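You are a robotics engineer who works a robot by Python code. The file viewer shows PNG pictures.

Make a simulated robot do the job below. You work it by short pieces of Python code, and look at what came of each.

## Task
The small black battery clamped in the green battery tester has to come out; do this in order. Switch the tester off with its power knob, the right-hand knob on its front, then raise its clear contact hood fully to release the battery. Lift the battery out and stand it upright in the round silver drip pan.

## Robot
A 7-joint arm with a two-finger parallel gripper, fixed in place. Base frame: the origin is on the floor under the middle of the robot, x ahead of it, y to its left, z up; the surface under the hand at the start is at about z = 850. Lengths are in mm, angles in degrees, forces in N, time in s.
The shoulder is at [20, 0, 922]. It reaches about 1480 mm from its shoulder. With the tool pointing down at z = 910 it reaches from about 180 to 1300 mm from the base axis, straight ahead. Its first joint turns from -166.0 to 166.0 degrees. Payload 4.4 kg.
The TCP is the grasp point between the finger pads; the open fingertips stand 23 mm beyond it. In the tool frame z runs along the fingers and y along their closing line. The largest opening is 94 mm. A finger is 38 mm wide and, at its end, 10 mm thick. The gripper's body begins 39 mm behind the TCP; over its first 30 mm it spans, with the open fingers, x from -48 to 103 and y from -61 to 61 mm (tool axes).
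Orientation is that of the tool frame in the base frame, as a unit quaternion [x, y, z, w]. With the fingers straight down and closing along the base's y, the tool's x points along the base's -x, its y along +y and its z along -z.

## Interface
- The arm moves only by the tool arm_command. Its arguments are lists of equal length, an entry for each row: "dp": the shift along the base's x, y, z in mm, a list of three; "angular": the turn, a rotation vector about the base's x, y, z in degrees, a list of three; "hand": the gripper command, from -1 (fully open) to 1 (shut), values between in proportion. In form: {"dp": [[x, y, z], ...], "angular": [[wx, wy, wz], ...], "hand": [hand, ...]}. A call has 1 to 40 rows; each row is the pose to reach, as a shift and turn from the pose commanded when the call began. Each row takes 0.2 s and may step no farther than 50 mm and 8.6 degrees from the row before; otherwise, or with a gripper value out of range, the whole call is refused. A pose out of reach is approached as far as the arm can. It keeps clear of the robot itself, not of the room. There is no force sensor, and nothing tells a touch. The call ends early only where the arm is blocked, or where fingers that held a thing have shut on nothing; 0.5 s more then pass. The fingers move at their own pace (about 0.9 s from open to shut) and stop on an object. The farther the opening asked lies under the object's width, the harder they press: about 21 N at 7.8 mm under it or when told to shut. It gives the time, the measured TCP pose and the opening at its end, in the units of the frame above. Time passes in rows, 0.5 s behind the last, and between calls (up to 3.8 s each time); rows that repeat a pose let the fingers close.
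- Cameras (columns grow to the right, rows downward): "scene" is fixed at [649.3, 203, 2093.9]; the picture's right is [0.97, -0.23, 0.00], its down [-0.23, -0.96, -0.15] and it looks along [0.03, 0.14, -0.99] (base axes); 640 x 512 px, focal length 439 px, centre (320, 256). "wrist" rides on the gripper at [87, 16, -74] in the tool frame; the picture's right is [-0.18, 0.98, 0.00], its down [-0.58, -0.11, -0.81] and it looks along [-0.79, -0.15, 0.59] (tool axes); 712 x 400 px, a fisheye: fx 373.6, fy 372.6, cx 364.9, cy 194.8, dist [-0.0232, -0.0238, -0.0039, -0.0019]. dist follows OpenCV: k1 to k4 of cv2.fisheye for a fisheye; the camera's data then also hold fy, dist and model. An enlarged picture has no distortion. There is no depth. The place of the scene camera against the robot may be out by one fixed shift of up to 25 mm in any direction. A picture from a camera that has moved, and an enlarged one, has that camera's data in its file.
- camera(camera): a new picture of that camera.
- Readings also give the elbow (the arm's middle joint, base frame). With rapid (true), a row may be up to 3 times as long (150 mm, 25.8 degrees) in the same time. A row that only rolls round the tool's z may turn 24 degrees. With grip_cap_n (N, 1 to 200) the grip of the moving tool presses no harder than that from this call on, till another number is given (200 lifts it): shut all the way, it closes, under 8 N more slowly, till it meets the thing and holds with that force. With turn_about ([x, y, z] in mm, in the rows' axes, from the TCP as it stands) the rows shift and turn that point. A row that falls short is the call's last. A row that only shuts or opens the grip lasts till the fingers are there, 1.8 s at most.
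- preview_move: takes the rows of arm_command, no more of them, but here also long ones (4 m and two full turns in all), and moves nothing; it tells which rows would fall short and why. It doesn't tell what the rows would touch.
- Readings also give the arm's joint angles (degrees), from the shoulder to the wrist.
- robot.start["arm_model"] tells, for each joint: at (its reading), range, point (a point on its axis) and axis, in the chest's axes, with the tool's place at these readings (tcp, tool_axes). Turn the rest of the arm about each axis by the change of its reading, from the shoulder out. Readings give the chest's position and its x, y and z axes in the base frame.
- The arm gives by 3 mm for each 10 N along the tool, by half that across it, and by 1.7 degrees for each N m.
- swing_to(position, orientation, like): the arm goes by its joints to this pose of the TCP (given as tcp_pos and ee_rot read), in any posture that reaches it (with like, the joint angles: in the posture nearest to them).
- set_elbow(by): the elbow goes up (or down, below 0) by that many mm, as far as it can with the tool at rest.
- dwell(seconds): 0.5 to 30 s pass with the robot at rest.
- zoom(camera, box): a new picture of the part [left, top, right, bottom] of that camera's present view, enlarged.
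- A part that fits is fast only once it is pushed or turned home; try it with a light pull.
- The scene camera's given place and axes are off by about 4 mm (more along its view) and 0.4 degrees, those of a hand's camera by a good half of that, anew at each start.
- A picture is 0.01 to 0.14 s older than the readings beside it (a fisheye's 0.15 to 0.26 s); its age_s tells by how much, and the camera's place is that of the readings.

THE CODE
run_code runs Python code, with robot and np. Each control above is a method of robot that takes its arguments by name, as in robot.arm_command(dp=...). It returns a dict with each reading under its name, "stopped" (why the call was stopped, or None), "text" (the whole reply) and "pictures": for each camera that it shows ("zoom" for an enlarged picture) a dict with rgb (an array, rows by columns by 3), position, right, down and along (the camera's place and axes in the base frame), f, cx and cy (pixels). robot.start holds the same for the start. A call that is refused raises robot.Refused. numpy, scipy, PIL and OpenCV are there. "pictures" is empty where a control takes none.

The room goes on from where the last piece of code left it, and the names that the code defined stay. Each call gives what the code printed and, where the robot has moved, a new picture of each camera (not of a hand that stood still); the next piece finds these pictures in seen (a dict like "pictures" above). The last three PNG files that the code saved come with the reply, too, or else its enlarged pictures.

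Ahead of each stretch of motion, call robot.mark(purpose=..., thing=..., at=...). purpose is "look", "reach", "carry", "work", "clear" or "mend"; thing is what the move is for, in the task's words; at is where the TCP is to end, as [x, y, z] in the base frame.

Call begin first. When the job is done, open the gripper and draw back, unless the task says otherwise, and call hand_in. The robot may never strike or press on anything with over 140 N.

Request:
begin()

```text
The code runs in /workdir/runs/start0.
time_s: 0.0
tcp_pos: [580.5, 197.4, 1461.7]
ee_rot: [0.0, 1.0, 0.0, 0.0]
grip_width: 94.1
joint angles: [-19.4, -9.7, 5.9, 94.4, 0.0, 89.4, 19.4]
elbow: [-9.8, -10.4, 1599.1]
chest position: [-0.3, -1.1, 922.1]
chest axes: [[1.0, 0.0, 0.0], [0.0, 1.0, 0.0], [0.0, 0.0, 1.0]]
at 0 s; pictures: scene, wrist
```

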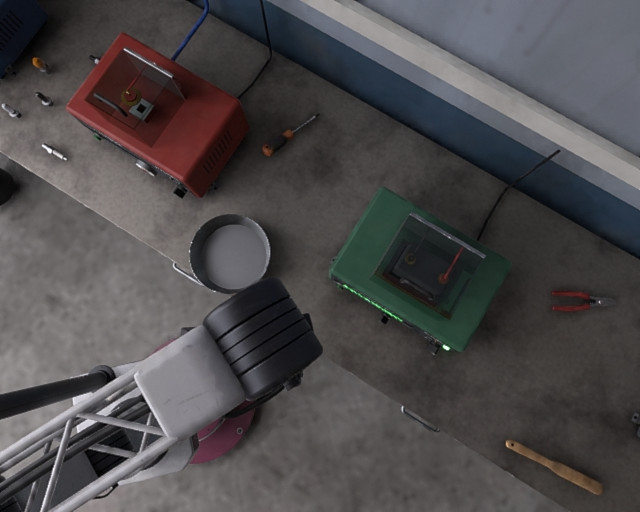

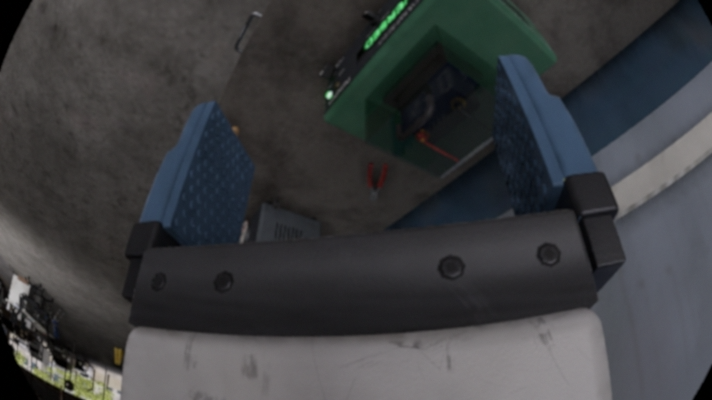

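```python
from PIL import Image
s=robot.start
print({k:v for k,v in s.items() if k not in ('pictures',)})
for k,p in s['pictures'].items():
    print(k,{a:b for a,b in p.items() if a!='rgb'})
z=robot.zoom(camera='scene',box=[320,180,530,370])
print({a:b for a,b in z['pictures']['zoom'].items() if a!='rgb'}, z['pictures']['zoom']['rgb'].shape)
Z1=z['pictures']['zoom']
z=robot.zoom(camera='scene',box=[365,280,465,370]);Z2=z['pictures']['zoom']
z=robot.zoom(camera='wrist',box=[300,0,520,190]);Z3=z['pictures']['zoom']
```

```text
{'stopped': None, 'text': 'time_s: 0.0\ntcp_pos: [580.5, 197.4, 1461.7]\nee_rot: [0.0, 1.0, 0.0, 0.0]\ngrip_width: 94.1\njoint angles: [-19.4, -9.7, 5.9, 94.4, 0.0, 89.4, 19.4]\nelbow: [-9.8, -10.4, 1599.1]\nchest position: [-0.3, -1.1, 922.1]\nchest axes: [[1.0, 0.0, 0.0], [0.0, 1.0, 0.0], [0.0, 0.0, 1.0]]', 'time_s': 0.0, 'tcp_pos': [580.5, 197.4, 1461.7], 'ee_rot': [0.0, 1.0, 0.0, 0.0], 'grip_width': 94.1, 'joint angles': [-19.4, -9.7, 5.9, 94.4, 0.0, 89.4, 19.4], 'elbow': [-9.8, -10.4, 1599.1], 'chest position': [-0.3, -1.1, 922.1], 'chest axes': [[1.0, 0.0, 0.0], [0.0, 1.0, 0.0], [0.0, 0.0, 1.0]], 'arm_model': {'at': [-19.44, -9.71, 5.9, 94.39, 0.0, 89.41, 19.43], 'range': [[-164.0, 164.0], [-84.0, 118.0], [-26.0, 95.0], [2.0, 147.0], [-164.0, 164.0], [-115.0, 115.0], [-172.0, 172.0]], 'point': [[20.0, 0.0, -221.9], [20.0, 0.0, 0.0], [-33.8, -19.0, 333.2], [-8.9, -10.2, 673.7], [179.8, 56.4, 720.6], [580.0, 197.6, 716.3], [580.0, 197.6, 646.3]], 'axis': [[0.0, 0.0, -1.0], [-0.3328, 0.943, 0.0], [-0.3328, 0.943, 0.0], [-0.3328, 0.943, 0.0], [0.943, 0.3327, -0.0102], [-0.3328, 0.943, -0.0001], [0.0001, 0.0, -1.0]], 'slides': [False, False, False, False, False, False, False], 'tcp': [580.0, 197.6, 539.3], 'tool_axes': [[-1.0, 0.0, -0.0001], [0.0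, 1.0, 0.0], [0.0001, 0.0, -1.0]]}}
scene {'position': array([ 649.3,  203. , 2093.9]), 'right': array([ 0.9735, -0.2285,  0.    ]), 'down': array([-0.226 , -0.9629, -0.1476]), 'along': array([ 0.0337,  0.1437, -0.989 ]), 'f': 439.0, 'cx': 320.0, 'cy': 256.0, 'age_s': 0.069}
wrist {'position': array([ 491.8,  215. , 1535.9]), 'right': array([1.848e-01, 9.828e-01, 8.000e-04]), 'down': array([ 0.5802, -0.1097,  0.8071]), 'along': array([ 0.7933, -0.1487, -0.5904]), 'f': 373.6, 'cx': 364.9, 'cy': 194.8, 'fy': 372.6, 'dist': array([-0.0232, -0.0238, -0.0039, -0.0019]), 'model': 'fisheye', 'age_s': 0.2}
{'position': array([ 649.3,  203. , 2093.9]), 'right': array([ 0.9735, -0.2285,  0.    ]), 'down': array([-0.226 , -0.9629, -0.1476]), 'along': array([ 0.0337,  0.1437, -0.989 ]), 'f': 1182.9, 'cx': 37.1, 'cy': 204.8, 'age_s': 0.069} (512, 640, 3)
at 0 s; pictures: 002_zoom.png, 003_zoom.png, 004_zoom.png
```

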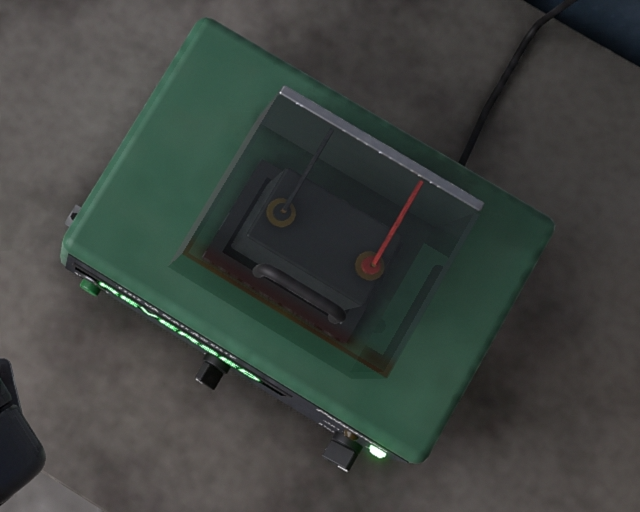

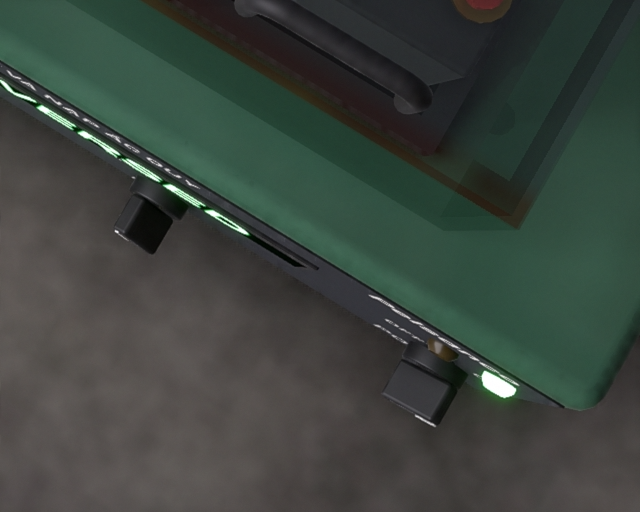

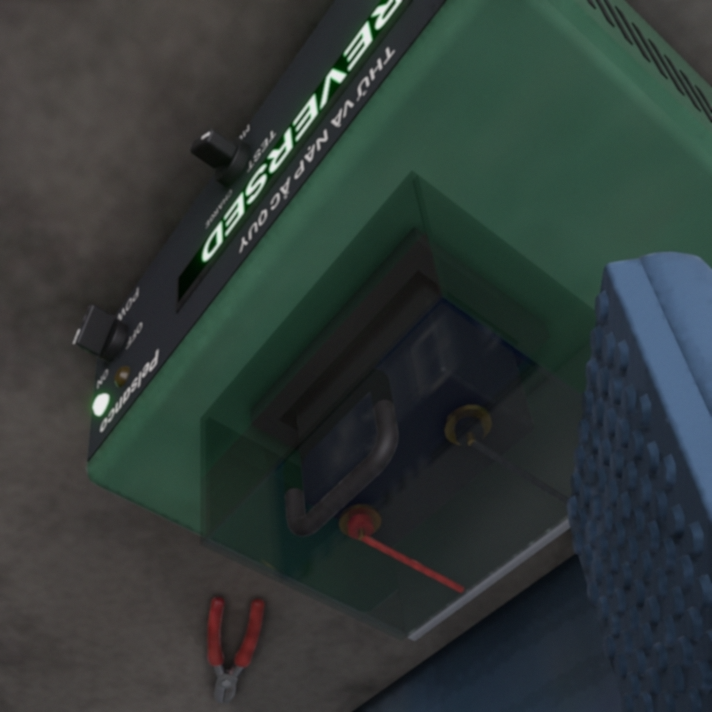

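```python
import cv2
from scipy.spatial.transform import Rotation as Rot
def ray(p,u,v):
    if p.get('model')=='fisheye':
        K=np.array([[p['f'],0,p['cx']],[0,p['fy'],p['cy']],[0,0,1.]])
        x,y=cv2.fisheye.undistortPoints(np.array([[[u,v]]],float),K,np.array(p['dist'],float))[0,0]
    else:
        x=(u-p['cx'])/p['f'];y=(v-p['cy'])/p.get('fy',p['f'])
    d=np.array(p['along'])+x*np.array(p['right'])+y*np.array(p['down'])
    return np.array(p['position'],float),d/np.linalg.norm(d)
def tri(*obs):
    A=np.zeros((3,3));b=np.zeros(3);R=[]
    for p,u,v in obs:
        o,d=ray(p,u,v);M=np.eye(3)-np.outer(d,d);A+=M;b+=M@o;R.append((o,M))
    x=np.linalg.solve(A,b)
    return x.round(1),[round(float(np.linalg.norm(M@(x-o))),1) for o,M in R]
def atz(p,u,v,z):
    o,d=ray(p,u,v);return (o+d*(z-o[2])/d[2]).round(1)
def proj(p,X):
    d=np.array(X,float)-np.array(p['position'])
    c=np.array([d@p['right'],d@p['down'],d@p['along']])
    if p.get('model')=='fisheye':
        K=np.array([[p['f'],0,p['cx']],[0,p['fy'],p['cy']],[0,0,1.]])
        return cv2.fisheye.distortPoints(np.array([[c[:2]/c[2]]]),K,np.array(p['dist'],float))[0,0]
    return np.array([p['cx']+p['f']*c[0]/c[2],p['cy']+p.get('fy',p['f'])*c[1]/c[2]])
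def zm(cam,box): return robot.zoom(camera=cam,box=box)['pictures']['zoom']
def save(p,name,g=0.6,sc=1):
    a=(255*(p['rgb']/255.)**g).astype(np.uint8)
    im=Image.fromarray(a)
    if sc!=1: im=im.resize((int(im.width*sc),int(im.height*sc)),Image.LANCZOS)
    im.save(name)
print({a:b for a,b in Z3.items() if a!='rgb'})
print('hinge right end',tri((Z1,482,207),(Z3,411,638)))
print('red contact',tri((Z1,371,268),(Z3,360,523)))
print('black contact',tri((Z1,282,212),(Z3,469,426)))
print('lamp',tri((Z2,498,384),(Z3,101,404)))
print('power knob mark',tri((Z2,425,420),(Z3,77,339)))
print('mode knob mark',tri((Z2,120,235),(Z3,206,135)))
print('top front right corner',tri((Z1,420,462),(Z3,88,470)))
print('hood front left bottom',tri((Z1,169,267),(Z3,413,172)))
print('hood front right bottom',tri((Z1,354,377),(Z3,203,417)))
print('hood front right top',tri((Z1,387,376),(Z3,201,540)))
print('pliers',tri((s['pictures']['scene'],553,292),(Z3,257,601)),tri((s['pictures']['scene'],553,309),(Z3,217,599)))
Z4=zm('scene',[370,205,490,325]); save(Z4,'a.png',0.55,1.5)
Z5=zm('wrist',[360,30,500,180]); save(Z5,'b.png',0.5,1.3)
Z6=zm('scene',[170,200,290,305]); save(Z6,'c.png',0.8)
```

```text
{'position': array([ 491.8,  215. , 1535.9]), 'right': array([1.848e-01, 9.828e-01, 8.000e-04]), 'down': array([ 0.5802, -0.1097,  0.8071]), 'along': array([ 0.7933, -0.1487, -0.5904]), 'f': 1020.9, 'cx': 200.1, 'cy': 684.7, 'age_s': 0.2}
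hinge right end (array([1050.3,  257.7, 1100.7]), [1.5, 1.5])
red contact (array([ 948.8,  230.1, 1086.6]), [0.9, 0.9])
black contact (array([ 888.4,  294.6, 1082.3]), [0.9, 0.9])
lamp (array([952.9,  59. , 928.9]), [3.9, 3.9])
power knob mark (array([926.2,  45.4, 884.5]), [4.0, 4.0])
mode knob mark (array([811.2, 162.5, 857.5]), [3.0, 3.0])
top front right corner (array([978.2,  45.1, 969.1]), [4.3, 4.3])
hood front left bottom (array([795.5, 278.2, 976.3]), [0.6, 0.6])
hood front right bottom (array([937.3, 136.6, 979.6]), [2.9, 2.9])
hood front right top (array([ 933.1,  136.9, 1099.2]), [3.9, 3.9])
pliers (array([1332.9,  125.4,  806. ]), [4.9, 4.9]) (array([1315.5,   81.4,  811.1]), [2.1, 2.1])
at 0 s; pictures: a.png, b.png, c.png
```

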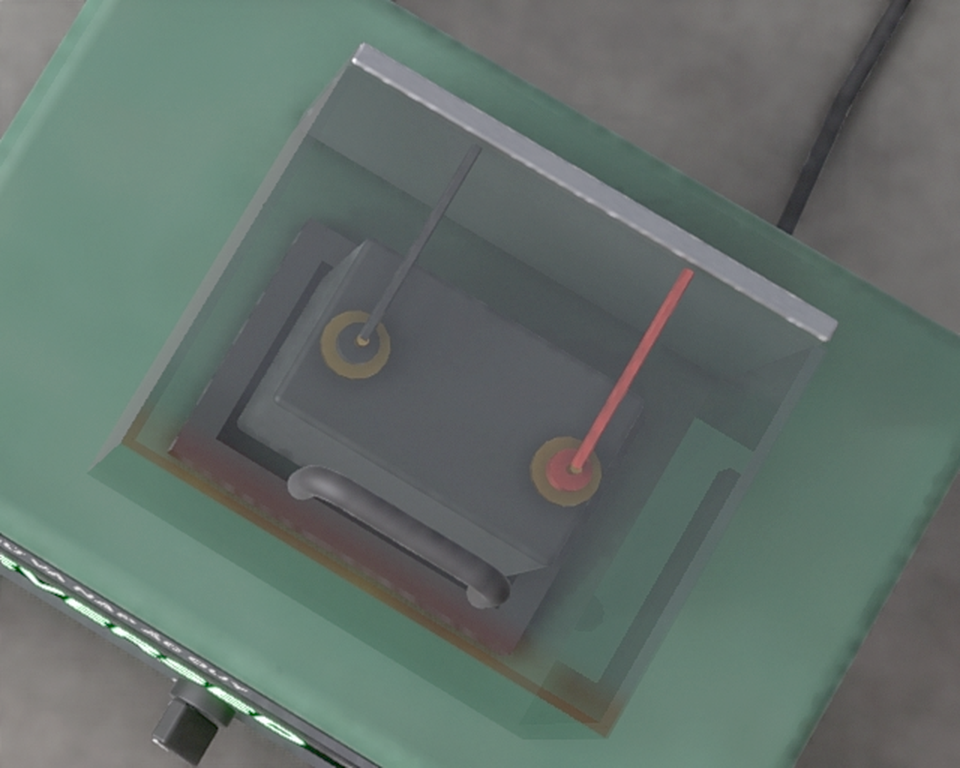

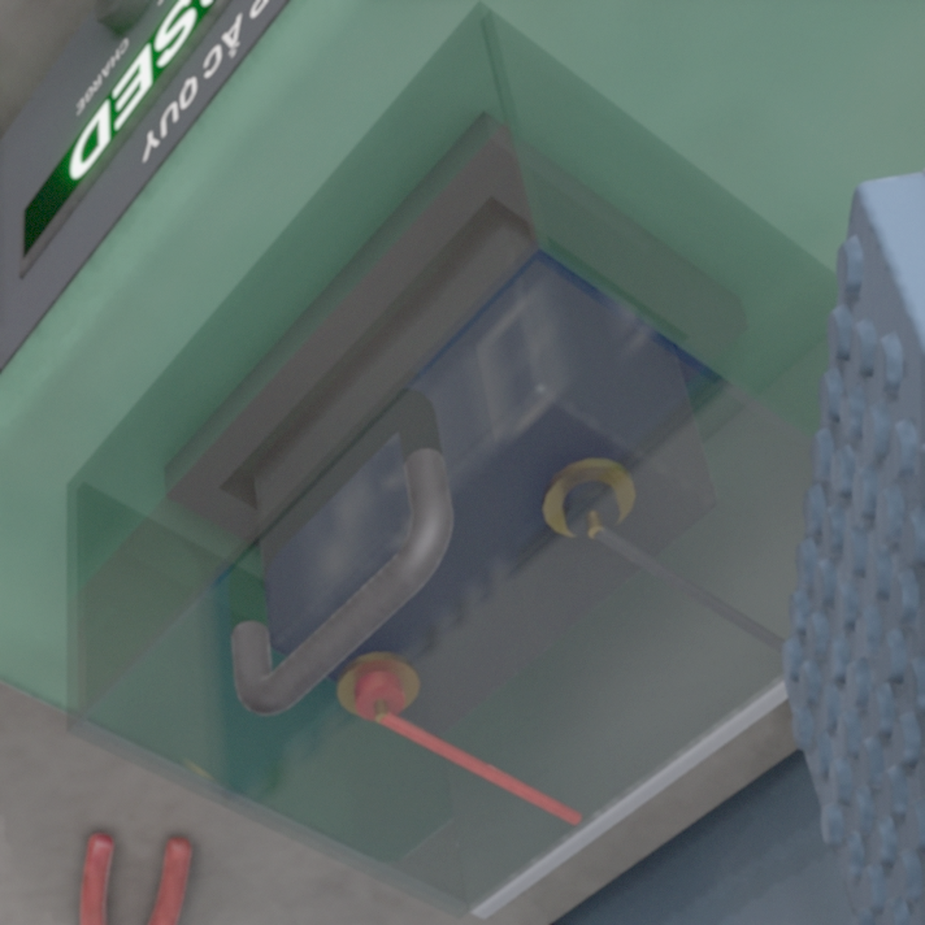

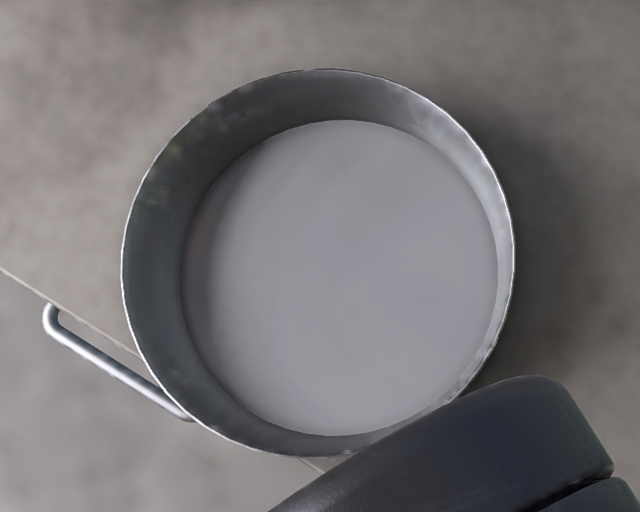

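```python
from scipy.optimize import least_squares
AM=s['arm_model'];CH=np.array(s['chest position'])
def fk(q,allp=False):
    R=np.eye(3);t=np.zeros(3);P=[]
    for i in range(7):
        p=np.array(AM['point'][i]);a=np.array(AM['axis'][i]);a=a/np.linalg.norm(a)
        P.append(R@p+t+CH)
        Ri=Rot.from_rotvec(a*np.radians(q[i]-AM['at'][i])).as_matrix()
        t=t+R@(p-Ri@p);R=R@Ri
    T=R@np.array(AM['tcp'])+t+CH;M=R@np.array(AM['tool_axes']).T
    return (T,M,P) if allp else (T,M)
def ik(T,M,q0):
    q0=np.array(q0,float)
    def r(q):
        t,m=fk(q);return np.r_[t-T,300*Rot.from_matrix(m@M.T).as_rotvec(),0.01*(q-q0)*[1,1,5,1,1,1,1]]
    return least_squares(r,q0).x
UP=np.array([0,0,1.])
def frame(yaw):
    global D,RT
    D=np.array([np.cos(np.radians(yaw)),np.sin(np.radians(yaw)),0]);RT=np.cross(D,UP)
frame(45)
def ori(tilt,roll):
    t=np.radians(tilt);z=D*np.cos(t)-UP*np.sin(t);x=D*np.sin(t)+UP*np.cos(t)
    return Rot.from_rotvec(D*np.radians(roll)).as_matrix()@np.c_[x,np.cross(z,x),z]
q0=np.array(s['joint angles'])
def sim(T0,M0,T1,M1,q,n=12,pr=True):
    rv=Rot.from_matrix(M1@M0.T).as_rotvec()
    for a in np.linspace(0,1,n+1)[1:]:
        q=ik(T0+(T1-T0)*a,Rot.from_rotvec(rv*a).as_matrix()@M0,q)
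        if pr: print(q.round(0))
    return q
T0,M0=fk(q0)
K=np.array([900,45,915.])
for tilt in (25,):
    q=sim(T0,M0,K-80*D+60*UP,ori(tilt,0),q0)
    for r in (45,0,-45):
        print(tilt,r,ik(K,ori(tilt,r),q).round(0))
# scene-camera shift that would put the pliers at the table height
for dx in (0,10,20):
  for dy in (0,-8):
    def sh(p): 
        p=dict(p);p['position']=p['position']+np.array([-dx,dy,0]);return p
    print(dx,dy,tri((sh(s['pictures']['scene']),553,309),(Z3,217,599)),tri((sh(Z2),425,420),(Z3,77,339)),tri((sh(Z2),120,235),(Z3,206,135)),tri((sh(Z1),482,207),(Z3,411,638)))
Z7=zm('wrist',[305,45,365,115]); save(Z7,'b.png',0.5,1)
Z8=zm('scene',[415,325,460,361]); save(Z8,'c.png',0.5,1)
```

```text
[-15.  -9.   6.  97.   7.  86.  25.]
[-11.  -7.   6. 100.  14.  82.  29.]
[ -8.  -6.   6. 102.  20.  78.  33.]
[ -4.  -4.   6. 105.  28.  74.  36.]
[ -1.  -2.   6. 107.  35.  70.  39.]
[  1.   1.   6. 109.  43.  66.  41.]
[  4.   3.   7. 111.  51.  62.  42.]
[  6.   6.   7. 113.  60.  58.  42.]
[  7.   9.   7. 114.  70.  55.  42.]
[  8.  12.   7. 115.  80.  53.  42.]
[  9.  16.   7. 116.  91.  51.  41.]
[ 10.  20.   7. 117. 103.  49.  40.]
25 45 [  7.  30.   7. 108.  96.  65.  84.]
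25 0 [  5.  26.   7. 112. 109.  47.  36.]
25 -45 [  2.  26.   8. 116. 141.  47. -28.]
0 0 (array([1315.5,   81.4,  811.1]), [2.1, 2.1]) (array([926.2,  45.4, 884.5]), [4.0, 4.0]) (array([811.2, 162.5, 857.5]), [3.0, 3.0]) (array([1050.3,  257.7, 1100.7]), [1.5, 1.5])
0 -8 (array([1317. ,   77.1,  809.3]), [1.9, 1.9]) (array([928.4,  40.4, 879.6]), [0.2, 0.2]) (array([812.3, 158.3, 854.1]), [0.9, 0.9]) (array([1050.2,  253.7, 1100.8]), [2.5, 2.5])
10 0 (array([1297.4,   83.6,  826.9]), [1.3, 1.3]) (array([911.8,  49.5, 905.5]), [2.5, 2.5]) (array([797.5, 164.1, 886.4]), [2.3, 2.3]) (array([1035.8,  256.8, 1112.1]), [1.7, 1.7])
10 -8 (array([1298.9,   79.3,  825.2]), [2.6, 2.6]) (array([914. ,  44.5, 900.6]), [1.3, 1.3]) (array([798.6, 159.9, 882.9]), [1.7, 1.7]) (array([1035.6,  252.8, 1112.2]), [2.3, 2.3])
20 0 (array([1279.2,   85.8,  842.8]), [0.6, 0.6]) (array([897.4,  53.6, 926.5]), [1.0, 1.0]) (array([783.9, 165.7, 915.2]), [1.5, 1.5]) (array([1021.2,  256. , 1123.5]), [1.9, 1.9])
20 -8 (array([1280.7,   81.6,  841. ]), [3.4, 3.4]) (array([899.6,  48.7, 921.6]), [2.8, 2.8]) (array([784.9, 161.5, 911.8]), [2.4, 2.4]) (array([1021. ,  252. , 1123.6]), [2.1, 2.1])
at 0 s; pictures: b.png, c.png
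```

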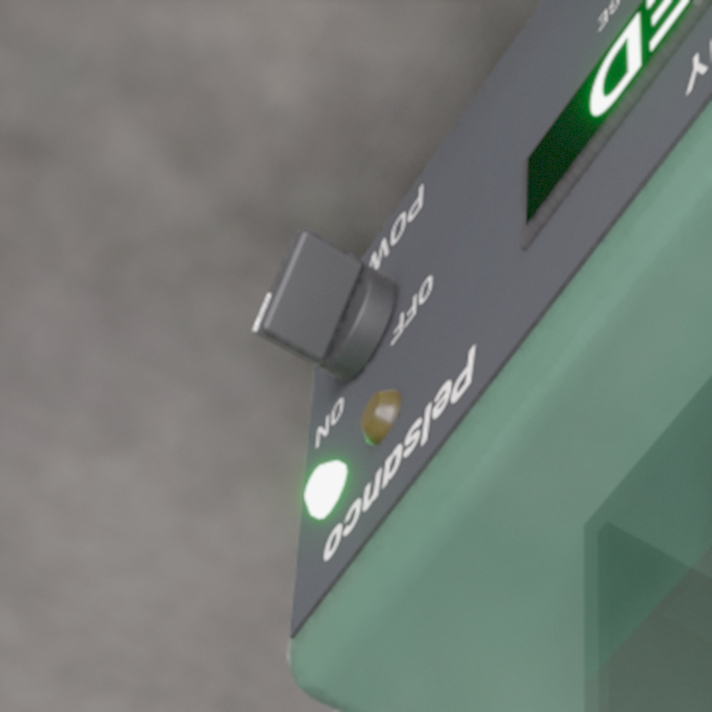

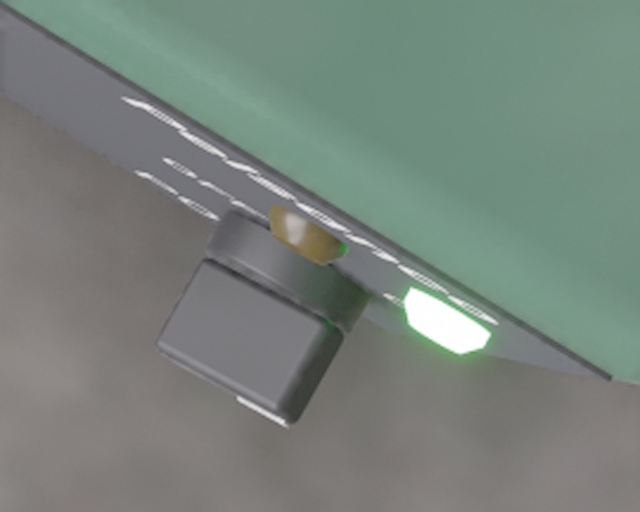

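```python
cmdT=np.array(s['tcp_pos'],float);cmdM=Rot.from_quat(s['ee_rot']).as_matrix();cmdH=-1.
def rows_of(poses):
    return dict(dp=[(T-cmdT).round(2).tolist() for T,M,h in poses],
      angular=[np.degrees(Rot.from_matrix(M@cmdM.T).as_rotvec()).round(3).tolist() for T,M,h in poses],
      hand=[float(np.clip(h,-1,1)) for T,M,h in poses])
def run(poses,**kw):
    global cmdT,cmdM,cmdH,last
    last=robot.arm_command(**rows_of(poses),**kw)
    if last['stopped']:
        print('STOPPED',last['stopped']);cmdT=np.array(last['tcp_pos'],float);cmdM=Rot.from_quat(last['ee_rot']).as_matrix();cmdH=poses[-1][2]
    else: cmdT,cmdM,cmdH=poses[-1]
    print(last['text']);print('err',(np.array(last['tcp_pos'])-poses[-1][0]).round(1),np.degrees((Rot.from_quat(last['ee_rot'])*Rot.from_matrix(poses[-1][1]).inv()).as_rotvec()).round(1))
    return last
def timed(fn,vmax=42,wmax=7.8,nmin=3):
    # fn(a)->(T,M,h), a in 0..1 ; even pace with eased ends
    A=np.linspace(0,1,401);P=[fn(a) for a in A]
    c=[max(np.linalg.norm(P[i+1][0]-P[i][0])/vmax,np.degrees(Rot.from_matrix(P[i+1][1]@P[i][1].T).magnitude())/wmax,1e-9) for i in range(400)]
    S=np.r_[0,np.cumsum(c)]
    n=nmin
    while True:
        w=np.array([min(1,(i+1)/3,(n-i)/3) for i in range(n)])
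        if w.sum()>=S[-1]:break
        n+=1
    return [fn(float(np.interp(x,S,A))) for x in np.cumsum(w)/w.sum()*S[-1]]
def bez(P,a):
    P=[np.array(p,float) for p in P]
    while len(P)>1:P=[P[i]*(1-a)+P[i+1]*a for i in range(len(P)-1)]
    return P[0]
def slerp(Ma,Mb,a): return Rot.from_rotvec(Rot.from_matrix(Mb@Ma.T).as_rotvec()*a).as_matrix()@Ma
def line(T,M,h,via=(),**kw):
    Ta,Ma,ha=cmdT.copy(),cmdM.copy(),cmdH
    return timed(lambda a:(bez([Ta,*via,T],a),slerp(Ma,M,a),ha+(h-ha)*a),**kw)
def hw(w): return 1-2*w/94.
K=np.array([895,58,920.])
M1=ori(22,45)
T1=K-100*M1[:,2]+22*M1[:,0]
print(T1)
P=line(T1,M1,hw(50))
print(len(P),robot.preview_move(**rows_of(P))['text'])
robot.mark(purpose='reach',thing='power knob',at=T1.round().tolist())
r=run(P)
```

```text
[864.19506395 -30.66364019 960.91228205]
24 every row is in reach
time_s: 5.3
tcp_pos: [863.0, -30.7, 960.9]
ee_rot: [0.79, 0.095, 0.353, -0.493]
grip_width: 50.8
joint angles: [13.4, 17.6, 23.1, 101.4, 92.5, 68.4, 87.0]
elbow: [369.6, -82.0, 1469.2]
joints allow a turn about the tool's z of: [80.0, -270.0]
chest position: [-0.3, -1.1, 922.1]
chest axes: [[1.0, 0.0, 0.0], [0.0, 1.0, 0.0], [0.0, 0.0, 1.0]]
err [-1.2 -0.  -0. ] [0.2 0.3 0.2]
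at 5 s; pictures: scene, wrist
```

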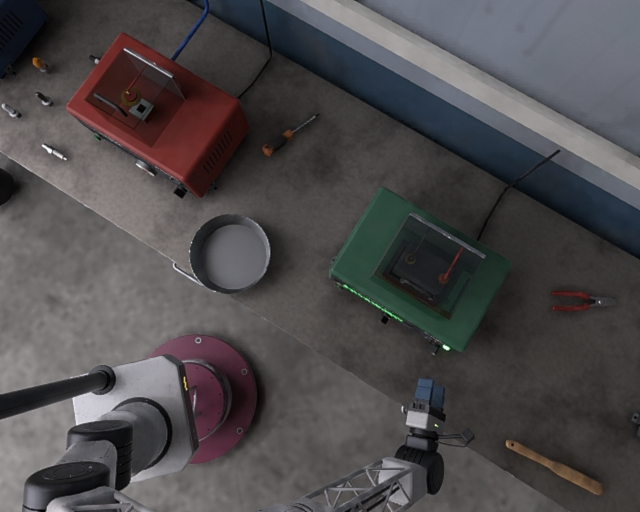

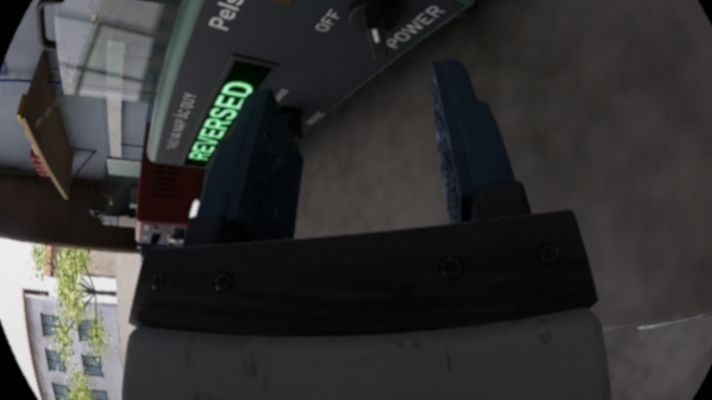

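```python
W1=seen['wrist'];S1=seen['scene']
print({a:b for a,b in W1.items() if a!='rgb'})
A1=zm('wrist',[290,0,460,90]); save(A1,'a.png',0.5)
A2=zm('scene',[385,325,485,445]); save(A2,'b.png',0.6,1.5)
A3=zm('wrist',[20,0,300,190]); save(A3,'c.png',0.6)
print({a:b for a,b in A1.items() if a!='rgb'})
```

```text
{'position': array([ 899.1, -118.5, 1024.9]), 'right': array([ 0.3543, -0.4538, -0.8176]), 'down': array([-0.8556, -0.5102, -0.0876]), 'along': array([-0.3774,  0.7306, -0.5691]), 'f': 373.6, 'cx': 364.9, 'cy': 194.8, 'fy': 372.6, 'dist': array([-0.0232, -0.0238, -0.0039, -0.0019]), 'model': 'fisheye', 'age_s': 0.202}
{'position': array([ 899.1, -118.5, 1024.9]), 'right': array([ 0.3543, -0.4538, -0.8176]), 'down': array([-0.8556, -0.5102, -0.0876]), 'along': array([-0.3774,  0.7306, -0.5691]), 'f': 1371.5, 'cx': 311.7, 'cy': 965.2, 'age_s': 0.202}
at 5 s; pictures: a.png, b.png, c.png
```

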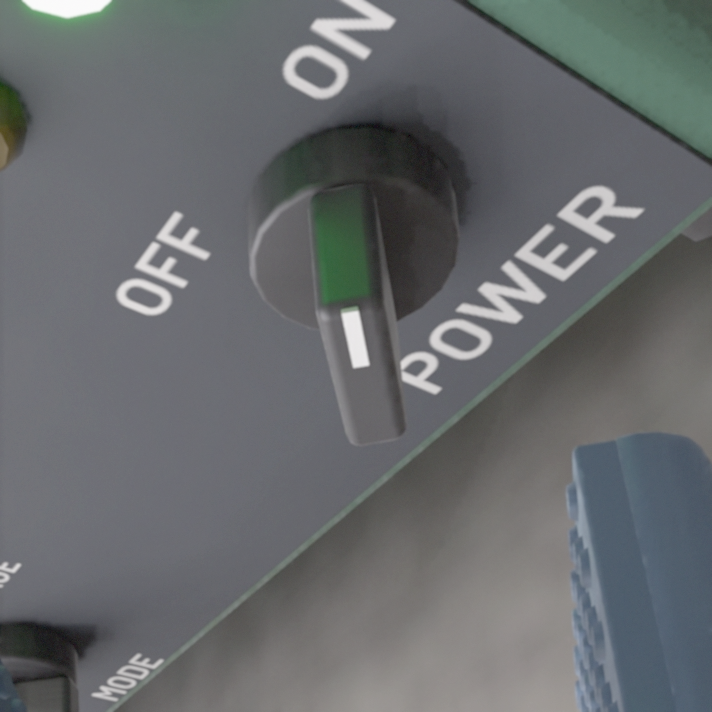

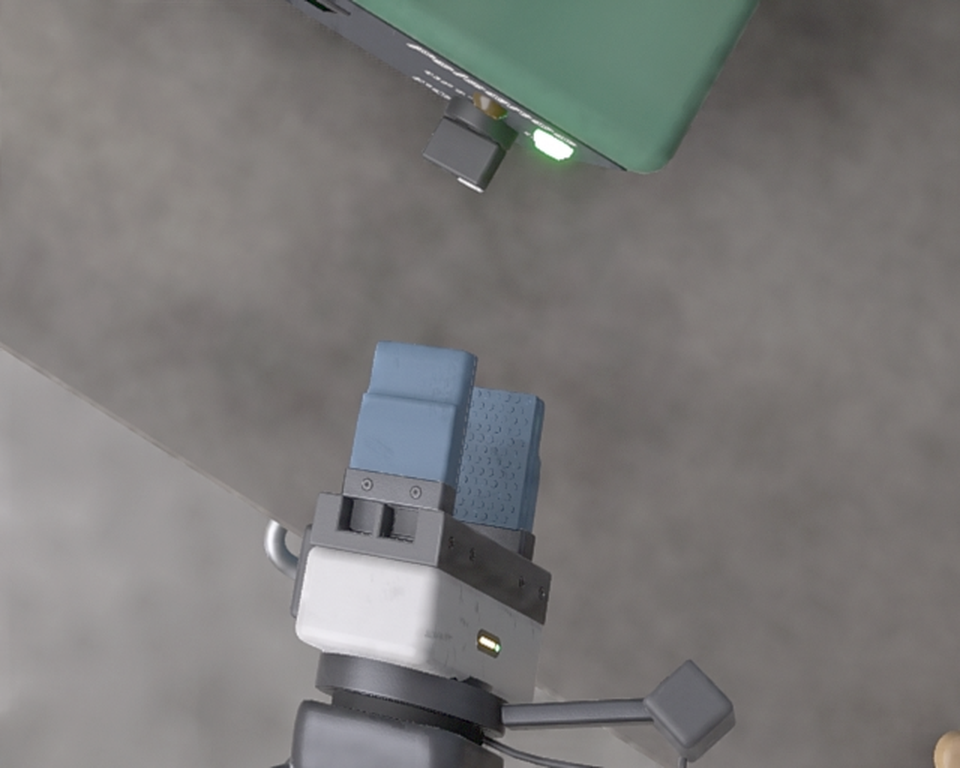

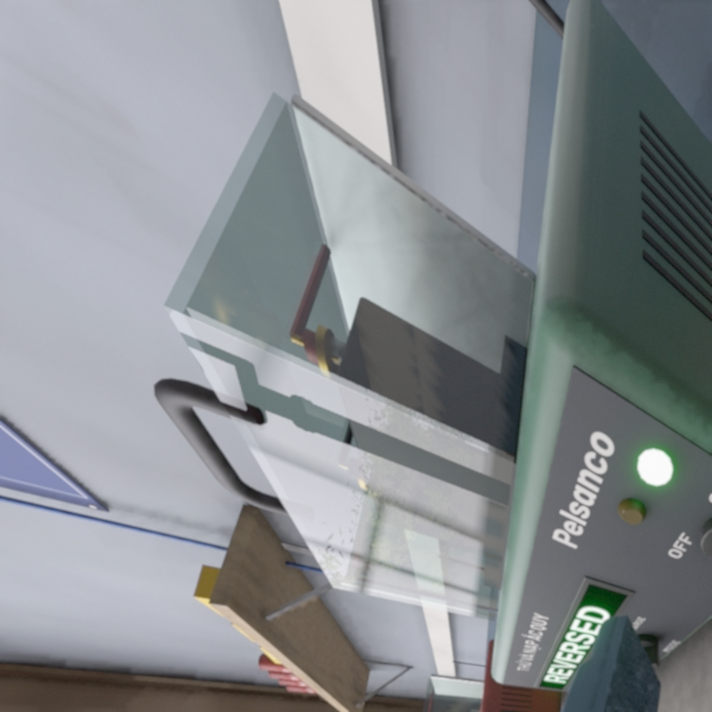

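```python
obs={
'mark top':[(A1,350,309),(Z7,254,330),(Z8,287,424)],
'mark in':[(A1,361,367),(Z7,270,294),(Z8,239,399)],
'bar low-left corner':[(A1,350,444),(Z7,303,230),(Z8,158,345)],
'bar top-left base':[(A1,312,196),(Z7,324,358),(Z8,331,325)],
'O of OFF':[(A1,144,296),(Z7,425,290)],
'O of ON':[(A1,316,71),(Z7,336,411)],
'lamp':[(A3,655,467),(Z7,325,489),(Z8,447,322)],
'amber':[(A3,632,512),(Z7,379,415),(Z8,306,238)],
'panel TR':[(A3,575,367),(Z7,293,637),(Z8,610,378)],
'disp TR':[(A3,586,577),(Z7,523,249),(Z2,319,268)],
'hood FR top':[(A3,165,305),(Z5,68/1.3,730/1.3),(Z4,608/1.5,738/1.5)],
'red pin top':[(A3,294,338),(Z5,380/1.3,718/1.3),(Z4,576/1.5,468/1.5)],
'red lead end':[(A3,326,247),(Z5,580/1.3,820/1.3),(Z4,688/1.5,271/1.5)],
'handle R foot':[(A3,262,415),(Z5,250/1.3,635/1.3),(Z4,484/1.5,594/1.5)],
'batt back right top':[(A3,362,298),(Z4,643/1.5,400/1.5)],
'hood BR top':[(A3,277,94),(Z5,468/1.3,915/1.3),(Z4,826/1.5,342/1.5)],
}
def isscene(p): return p['position'][2]>2000
def sh(p,d=None):
    if not isscene(p): return p
    p=dict(p);p['position']=p['position']+(SH if d is None else d);return p
for k,o in obs.items():
    w=[x for x in o if not isscene(x[0])]
    if len(w)>1: print(k,tri(*w))
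def res(d):
    out=[]
    for k,o in obs.items():
        if len(o)==3:
            X=tri(*o[:2])[0];oo,dd=ray(sh(o[2][0],d),*o[2][1:]);e=X-oo;out+=list(e-dd*(e@dd))
    return np.r_[out,0.02*d]
f=least_squares(res,np.zeros(3));SH=f.x;print(SH,np.abs(f.fun).max())
pts={}
for k,o in obs.items():
    X,e=tri(*[(sh(p),u,v) for p,u,v in o]);pts[k]=X;print(k,X,e,'D,RT',round(X@D,1),round(X@RT,1))
a=atz(sh(Z4),358/1.5,53/1.5,1125);b=atz(sh(Z4),832/1.5,331/1.5,1125);print(a,b,np.degrees(np.arctan2(*(b-a)[1::-1])))
a=atz(Z5,483/1.3,3/1.3,1005);b=atz(Z5,68/1.3,482/1.3,1005);print(a,b,np.degrees(np.arctan2(*(b-a)[1::-1])))
a=atz(A1,110,710,865);b=atz(A1,710,199,865);print(a,b,np.degrees(np.arctan2(*(b-a)[1::-1])))
# fingertip check
Tm=np.array(last['tcp_pos']);Mm=Rot.from_quat(last['ee_rot']).as_matrix()
for y in (-25.4,25.4):
  for x in (-19,19):
    X=Tm+Mm@[x,y,23];print(x,y,proj(sh(A2),X)*1.5,proj(A1,X),proj(W1,X))
```

```text
mark top (array([903.7,  49.7, 926.7]), [3.3, 3.3])
mark in (array([898.3,  55.1, 919.3]), [2.9, 2.9])
bar low-left corner (array([887.8,  66.7, 909.4]), [3.2, 3.2])
bar top-left base (array([914.9,  65.9, 928.4]), [3.5, 3.5])
O of OFF (array([895.7,  98.6, 933.5]), [3.2, 3.2])
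O of ON (array([928. ,  65.8, 933.6]), [3.2, 3.2])
lamp (array([926.5,  64.9, 968.5]), [3.4, 3.4])
amber (array([906.3,  84.9, 968.5]), [3.3, 3.3])
panel TR (array([ 940.5,   54.1, 1007.5]), [2.8, 2.8])
disp TR (array([861. , 132.3, 975.4]), [2.9, 2.9])
hood FR top (array([ 908.3,  137. , 1130.1]), [2.9, 2.9])
red pin top (array([ 923.7,  227.1, 1126.4]), [2.6, 2.6])
red lead end (array([ 980.8,  285.2, 1126.5]), [3.0, 3.0])
handle R foot (array([ 881.7,  193.6, 1129.8]), [3.2, 3.2])
hood BR top (array([1017.8,  249.1, 1130.1]), [3.4, 3.4])
[-14.26847719  -3.56591171 -10.54281425] 1.865885163991777
mark top [904.   49.3 926.8] [3.0, 3.5, 0.7] D,RT 674.1 604.4
mark in [898.5  54.7 919.4] [2.7, 3.1, 0.6] D,RT 674.0 596.7
bar low-left corner [888.3  66.3 909.5] [2.8, 3.6, 1.0] D,RT 675.0 581.2
bar top-left base [915.5  65.2 928.6] [3.1, 4.0, 1.4] D,RT 693.5 601.3
O of OFF [895.7  98.6 933.5] [3.2, 3.2] D,RT 703.1 563.6
O of ON [928.   65.8 933.6] [3.2, 3.2] D,RT 702.7 609.7
lamp [926.6  64.9 968.5] [3.3, 3.5, 0.2] D,RT 701.1 609.3
amber [906.4  84.7 968.6] [3.2, 3.4, 0.3] D,RT 700.8 581.0
panel TR [ 940.7   54.2 1007.5] [2.7, 2.8, 0.2] D,RT 703.5 626.9
disp TR [861.3 132.2 975.4] [2.7, 3.2, 0.5] D,RT 702.5 515.6
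hood FR top [ 907.9  137.5 1130.3] [3.2, 2.6, 0.7] D,RT 739.2 544.8
red pin top [ 923.3  227.7 1126.6] [2.9, 2.3, 0.9] D,RT 813.9 491.9
red lead end [ 980.   285.2 1126.5] [3.6, 2.5, 1.2] D,RT 894.6 491.3
handle R foot [ 880.9  193.9 1130. ] [3.8, 2.7, 1.2] D,RT 760.0 485.8
batt back right top [ 960.2  246.4 1104.7] [1.7, 1.7] D,RT 853.2 504.7
hood BR top [1017.4  249.7 1130.1] [3.8, 3.0, 1.1] D,RT 896.0 542.8
[ 888.1  386.3 1125. ] [1021.8  253.9 1125. ] -44.7200904892795
[ 779.8  274.7 1005. ] [ 916.2  136.2 1005. ] -45.43768205366784
[799.2 211.3 865. ] [942.  68. 865.] -45.100132333417264
-19 -25.4 [390.64538423 344.50745942] [107.13659023 844.24275267] [309.76310399 162.28511389]
19 -25.4 [481.62822304 355.52446973] [-27.42101994 552.12330676] [277.13691125  88.18363673]
-19 25.4 [447.66867393 381.2117068 ] [588.38619535 782.5547249 ] [438.74923343 146.18134672]
19 25.4 [537.19768843 392.72035484] [577.37883559 453.6249188 ] [433.11783333  63.7954658 ]
at 5 s; pictures: none, as the robot has not moved
```

```python
def fix(p,x=None):
    x=CAL if x is None else x
    p=dict(p);B=np.c_[p['right'],p['down'],p['along']]
    e=x[:6] if isscene(p) else x[6:12]
    p['position']=p['position']+B@e[:3]
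    B=B@Rot.from_rotvec(np.radians(e[3:])).as_matrix()
    p['right'],p['down'],p['along']=B.T;return p
def trix(o,x):
    A=np.zeros((3,3));b=np.zeros(3);R=[]
    for p,u,v in o:
        oo,d=ray(fix(p,x),u,v);M=np.eye(3)-np.outer(d,d);A+=M;b+=M@oo;R.append((oo,M))
    X=np.linalg.solve(A,b);return X,np.concatenate([M@(X-oo) for oo,M in R])
known=[(A1,575,447,Tm+Mm@[19,25.4,23],1.0),(A2,477/1.5,355/1.5,Tm+Mm@[19,-25.4,23],1.5),(A2,535/1.5,394/1.5,Tm+Mm@[19,25.4,23],1.5)]
def bundle():
    global CAL
    def res(x):
        out=[trix(o,x)[1]/0.8 for o in obs.values()]
        for p,u,v,X,sg in known:
            oo,d=ray(fix(p,x),u,v);e=X-oo;out.append((e-d*(e@d))/sg)
        return np.r_[np.concatenate(out),x/np.array([15,15,15,.4,.4,.4,2,2,2.5,.25,.25,.25])]
    f=least_squares(res,np.zeros(12));CAL=f.x;print(CAL.round(2),f.cost)
def TR(*o):
    X,e=tri(*[(fix(p),u,v) for p,u,v in o]);return X,e,'D,RT',round(X@D,1),round(X@RT,1)
def atD(p,u,v,dd):
    o,d=ray(fix(p),u,v);return o+d*(dd-o@D)/(d@D)
def loc(X): return np.array([X@D,X@RT,X[2]]).round(1)
def W(d,r,z): return D*d+RT*r+UP*z
bundle()
for k,o in obs.items(): print(k,*TR(*o))
for dd in (673,675):
    c=np.array([loc(atD(A1,u,v,dd)) for u,v in [(319,311),(381,301),(406,436),(351,446)]]);print(c.mean(0),c)
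    a=(c[0]+c[1]-c[2]-c[3])/2;print(np.degrees(np.arctan2(a[1],a[2])),np.linalg.norm(a))
print('OFF',loc(atD(A1,165,264,703)),'ON',loc(atD(A1,340,45,703)),'skirt',loc(atD(A1,354,257,693.5)),'bottom',loc(atD(A1,400,460,703)),'foot',loc(atD(A1,700,240,715)))
```

```text
[-7.21  6.98  4.51 -0.02 -0.32 -0.04  0.39  0.06  0.74 -0.33  0.07 -0.08] 5.19466738736782
mark top [905.1  49.2 927.8] [0.2, 0.1, 0.1] D,RT 674.8 605.2
mark in [899.5  54.5 920.5] [0.2, 0.4, 0.2] D,RT 674.6 597.5
bar low-left corner [889.3  66.1 910.6] [0.1, 0.2, 0.2] D,RT 675.6 582.1
bar top-left base [916.5  65.2 929.5] [0.3, 0.7, 0.7] D,RT 694.2 602.0
O of OFF [897.   98.1 934.4] [0.0, 0.0] D,RT 703.6 564.9
O of ON [929.3  65.6 934.6] [0.0, 0.0] D,RT 703.5 610.7
lamp [927.7  65.1 969.3] [0.3, 0.1, 0.2] D,RT 702.0 610.0
amber [907.4  84.8 969.2] [0.2, 0.1, 0.2] D,RT 701.6 581.7
panel TR [ 941.8   54.7 1008.2] [0.3, 0.3, 0.2] D,RT 704.6 627.3
disp TR [862.3 132.1 975.8] [0.3, 0.2, 0.4] D,RT 703.1 516.3
hood FR top [ 908.7  138.4 1131.3] [0.2, 0.3, 0.2] D,RT 740.4 544.7
red pin top [ 923.9  228.6 1127.2] [0.4, 0.5, 0.4] D,RT 814.9 491.7
red lead end [ 980.6  286.3 1127.2] [0.2, 0.4, 0.4] D,RT 895.8 490.9
handle R foot [ 881.7  194.5 1130.6] [0.6, 0.3, 0.4] D,RT 761.0 485.9
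batt back right top [ 960.1  247.5 1103.7] [0.3, 0.3] D,RT 853.9 503.9
hood BR top [1018.2  251.  1131. ] [0.3, 0.3, 0.1] D,RT 897.5 542.5
[673.    597.425 919.7  ] [[673.  604.8 932.5]
 [673.  610.1 926.9]
 [673.  590.3 906.9]
 [673.  584.5 912.5]]
45.07153027433962 28.319648656012756
[675.    595.425 918.   ] [[675.  602.9 931. ]
 [675.  608.3 925.3]
 [675.  588.2 905. ]
 [675.  582.3 910.7]]
45.07047447800519 28.743912398975795
OFF [703.  572.9 935.2] ON [703.  615.6 934.4] skirt [693.5 596.5 918.9] bottom [703.  552.2 874.3] foot [715.  609.4 856.6]
at 5 s; pictures: none, as the robot has not moved
```

```python
KC=W(686.5,595.4,918.3)
M2=ori(18,45);T2=KC-23*M2[:,2]
P=line(T2,M2,hw(30),via=[T2-40*D],vmax=22)
print(len(P),T2,robot.preview_move(**rows_of(P))['text'])
robot.mark(purpose='reach',thing='power knob',at=T2.round().tolist())
r=run(P)
B1=zm('wrist',[270,0,470,170]); save(B1,'a.png',0.5)
B2=zm('scene',[400,320,480,390]); save(B2,'b.png',0.6,1.3)
```

```text
7 [894.52641246  45.39626656 923.32568428] every row is in reach
time_s: 7.8
tcp_pos: [895.9, 44.0, 922.6]
ee_rot: [0.777, 0.078, 0.382, -0.494]
grip_width: 29.0
joint angles: [7.4, 20.1, 25.1, 99.5, 103.0, 65.5, 81.8]
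elbow: [408.9, -51.2, 1443.7]
joints allow a turn about the tool's z of: [90.0, -270.0]
chest position: [-0.3, -1.1, 922.1]
chest axes: [[1.0, 0.0, 0.0], [0.0, 1.0, 0.0], [0.0, 0.0, 1.0]]
err [ 1.4 -1.4 -0.7] [-0.   0.1  0.1]
at 8 s; pictures: scene, wrist, a.png, b.png
```

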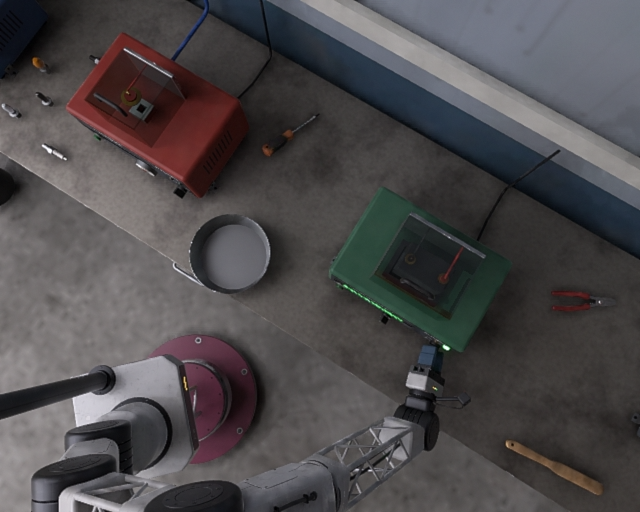

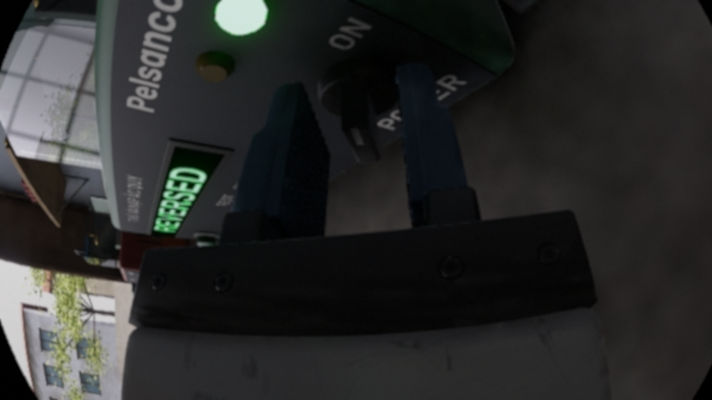

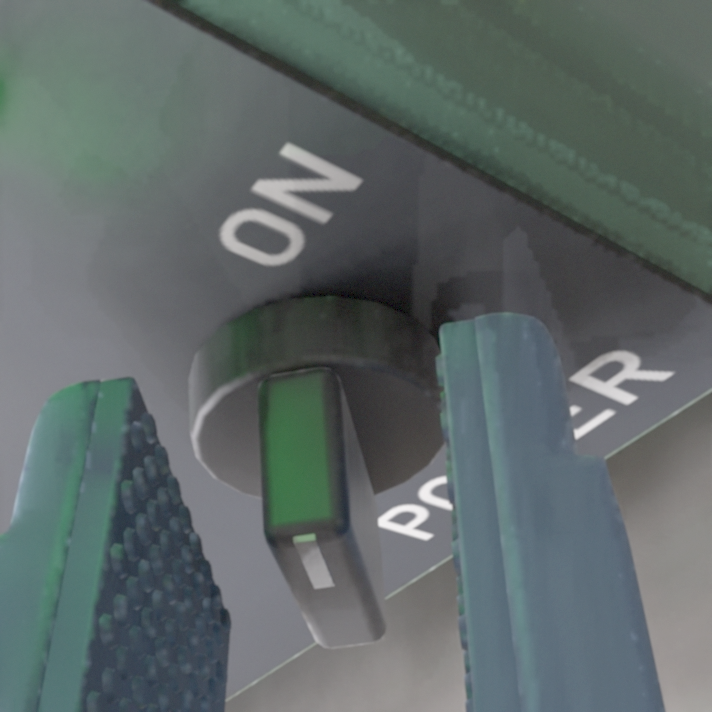

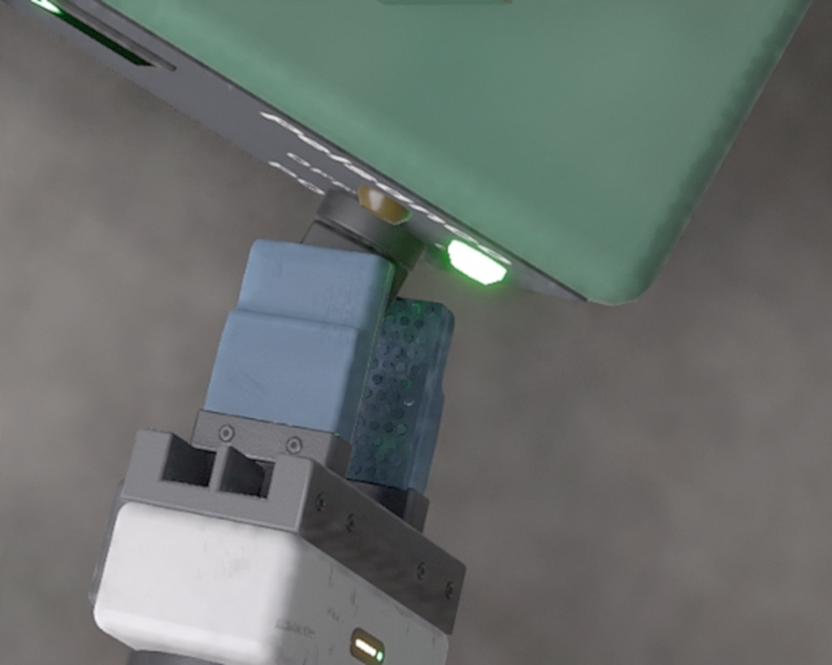

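```python
Tm=np.array(last['tcp_pos']);Mm=Rot.from_quat(last['ee_rot']).as_matrix()
for k,o in {'mark in':[(B1,324,588),(A1,361,367),(Z8,239,399)],'mark top':[(B1,304,536),(A1,350,309),(Z8,287,424)],'O':[(B1,262,237),(A1,316,71),(Z7,336,411)]}.items():
    t=TR(*o);print(k,t,Mm.T@(t[0]-Tm))
for dd in (674,675,676):
    c=np.array([atD(B1,u,v,dd) for u,v in [(268,540),(348,528),(386,638),(319,648)]])
    print(loc(c.mean(0)),(Mm.T@(c.mean(0)-Tm)).round(1),np.linalg.norm(c[0]+c[1]-c[2]-c[3])/2, np.linalg.norm(c[0]-c[1]))
print('expected',M2.T@(W(675,595.4,918.3)-T2))
for y in (-14.5,14.5): print(proj(fix(B1),Tm+Mm@[19,y,23]))
print(loc(atD(B1,300,372,694)),Mm.T@(atD(B1,300,372,694)-Tm))
```

```text
mark in (array([899.6,  54.7, 920.5]), [0.5, 0.3, 0.3], 'D,RT', np.float64(674.8), np.float64(597.4)) [-1.57589283 -2.01356018 11.2272943 ]
mark top (array([905.3,  49.4, 928.1]), [0.6, 0.3, 0.4], 'D,RT', np.float64(675.1), np.float64(605.2)) [ 8.84742857 -1.9052695   8.11559954]
O (array([929.3,  65.7, 934.9]), [0.5, 0.3, 0.2], 'D,RT', np.float64(703.6), np.float64(610.7)) [25.93405563 -2.89578144 32.50814065]
[674.  598.7 920.7] [-0.9 -1.2 10.2] 26.943380889317655 7.673739149137328
[675.  597.  919.4] [-2.5 -1.6 11.8] 27.459965109074393 7.820867401796544
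[676.  595.3 918.2] [-4.2 -1.9 13.4] 27.97654932883116 7.967995654455559
expected [-3.55369544e+00  5.15205153e-15  1.20628501e+01]
[163.8342493  379.66399589]
[456.43006427 332.80034959]
[694.  605.9 928.3] [15.32368994 -1.55792113 25.90933495]
at 8 s; pictures: none, as the robot has not moved
```

```python
def knob(a):
    M=ori(18,45-90*a);return (KC-23*M[:,2],M,1.)
P=[(T2,M2,1.)]+timed(knob,wmax=7)
print(len(P),robot.preview_move(**rows_of(P))['text'])
robot.mark(purpose='work',thing='power knob',at=P[-1][0].round().tolist())
r=run(P)
B3=zm('wrist',[250,0,490,190]); save(B3,'a.png',0.5)
B4=zm('scene',[330,260,490,400]); save(B4,'b.png',0.6,1.3)
```

```text
16 every row is in reach
time_s: 11.5
tcp_pos: [884.9, 53.6, 924.1]
ee_rot: [0.604, 0.494, 0.62, 0.076]
grip_width: 9.0
joint angles: [3.1, 7.7, 39.9, 98.0, 133.3, 51.0, -21.3]
elbow: [348.8, -17.0, 1450.1]
joints allow a turn about the tool's z of: [190.0, -160.0]
chest position: [-0.3, -1.1, 922.1]
chest axes: [[1.0, 0.0, 0.0], [0.0, 1.0, 0.0], [0.0, 0.0, 1.0]]
err [-2.5  1.1  0.8] [0.1 0.1 0.2]
at 12 s; pictures: scene, wrist, a.png, b.png
```

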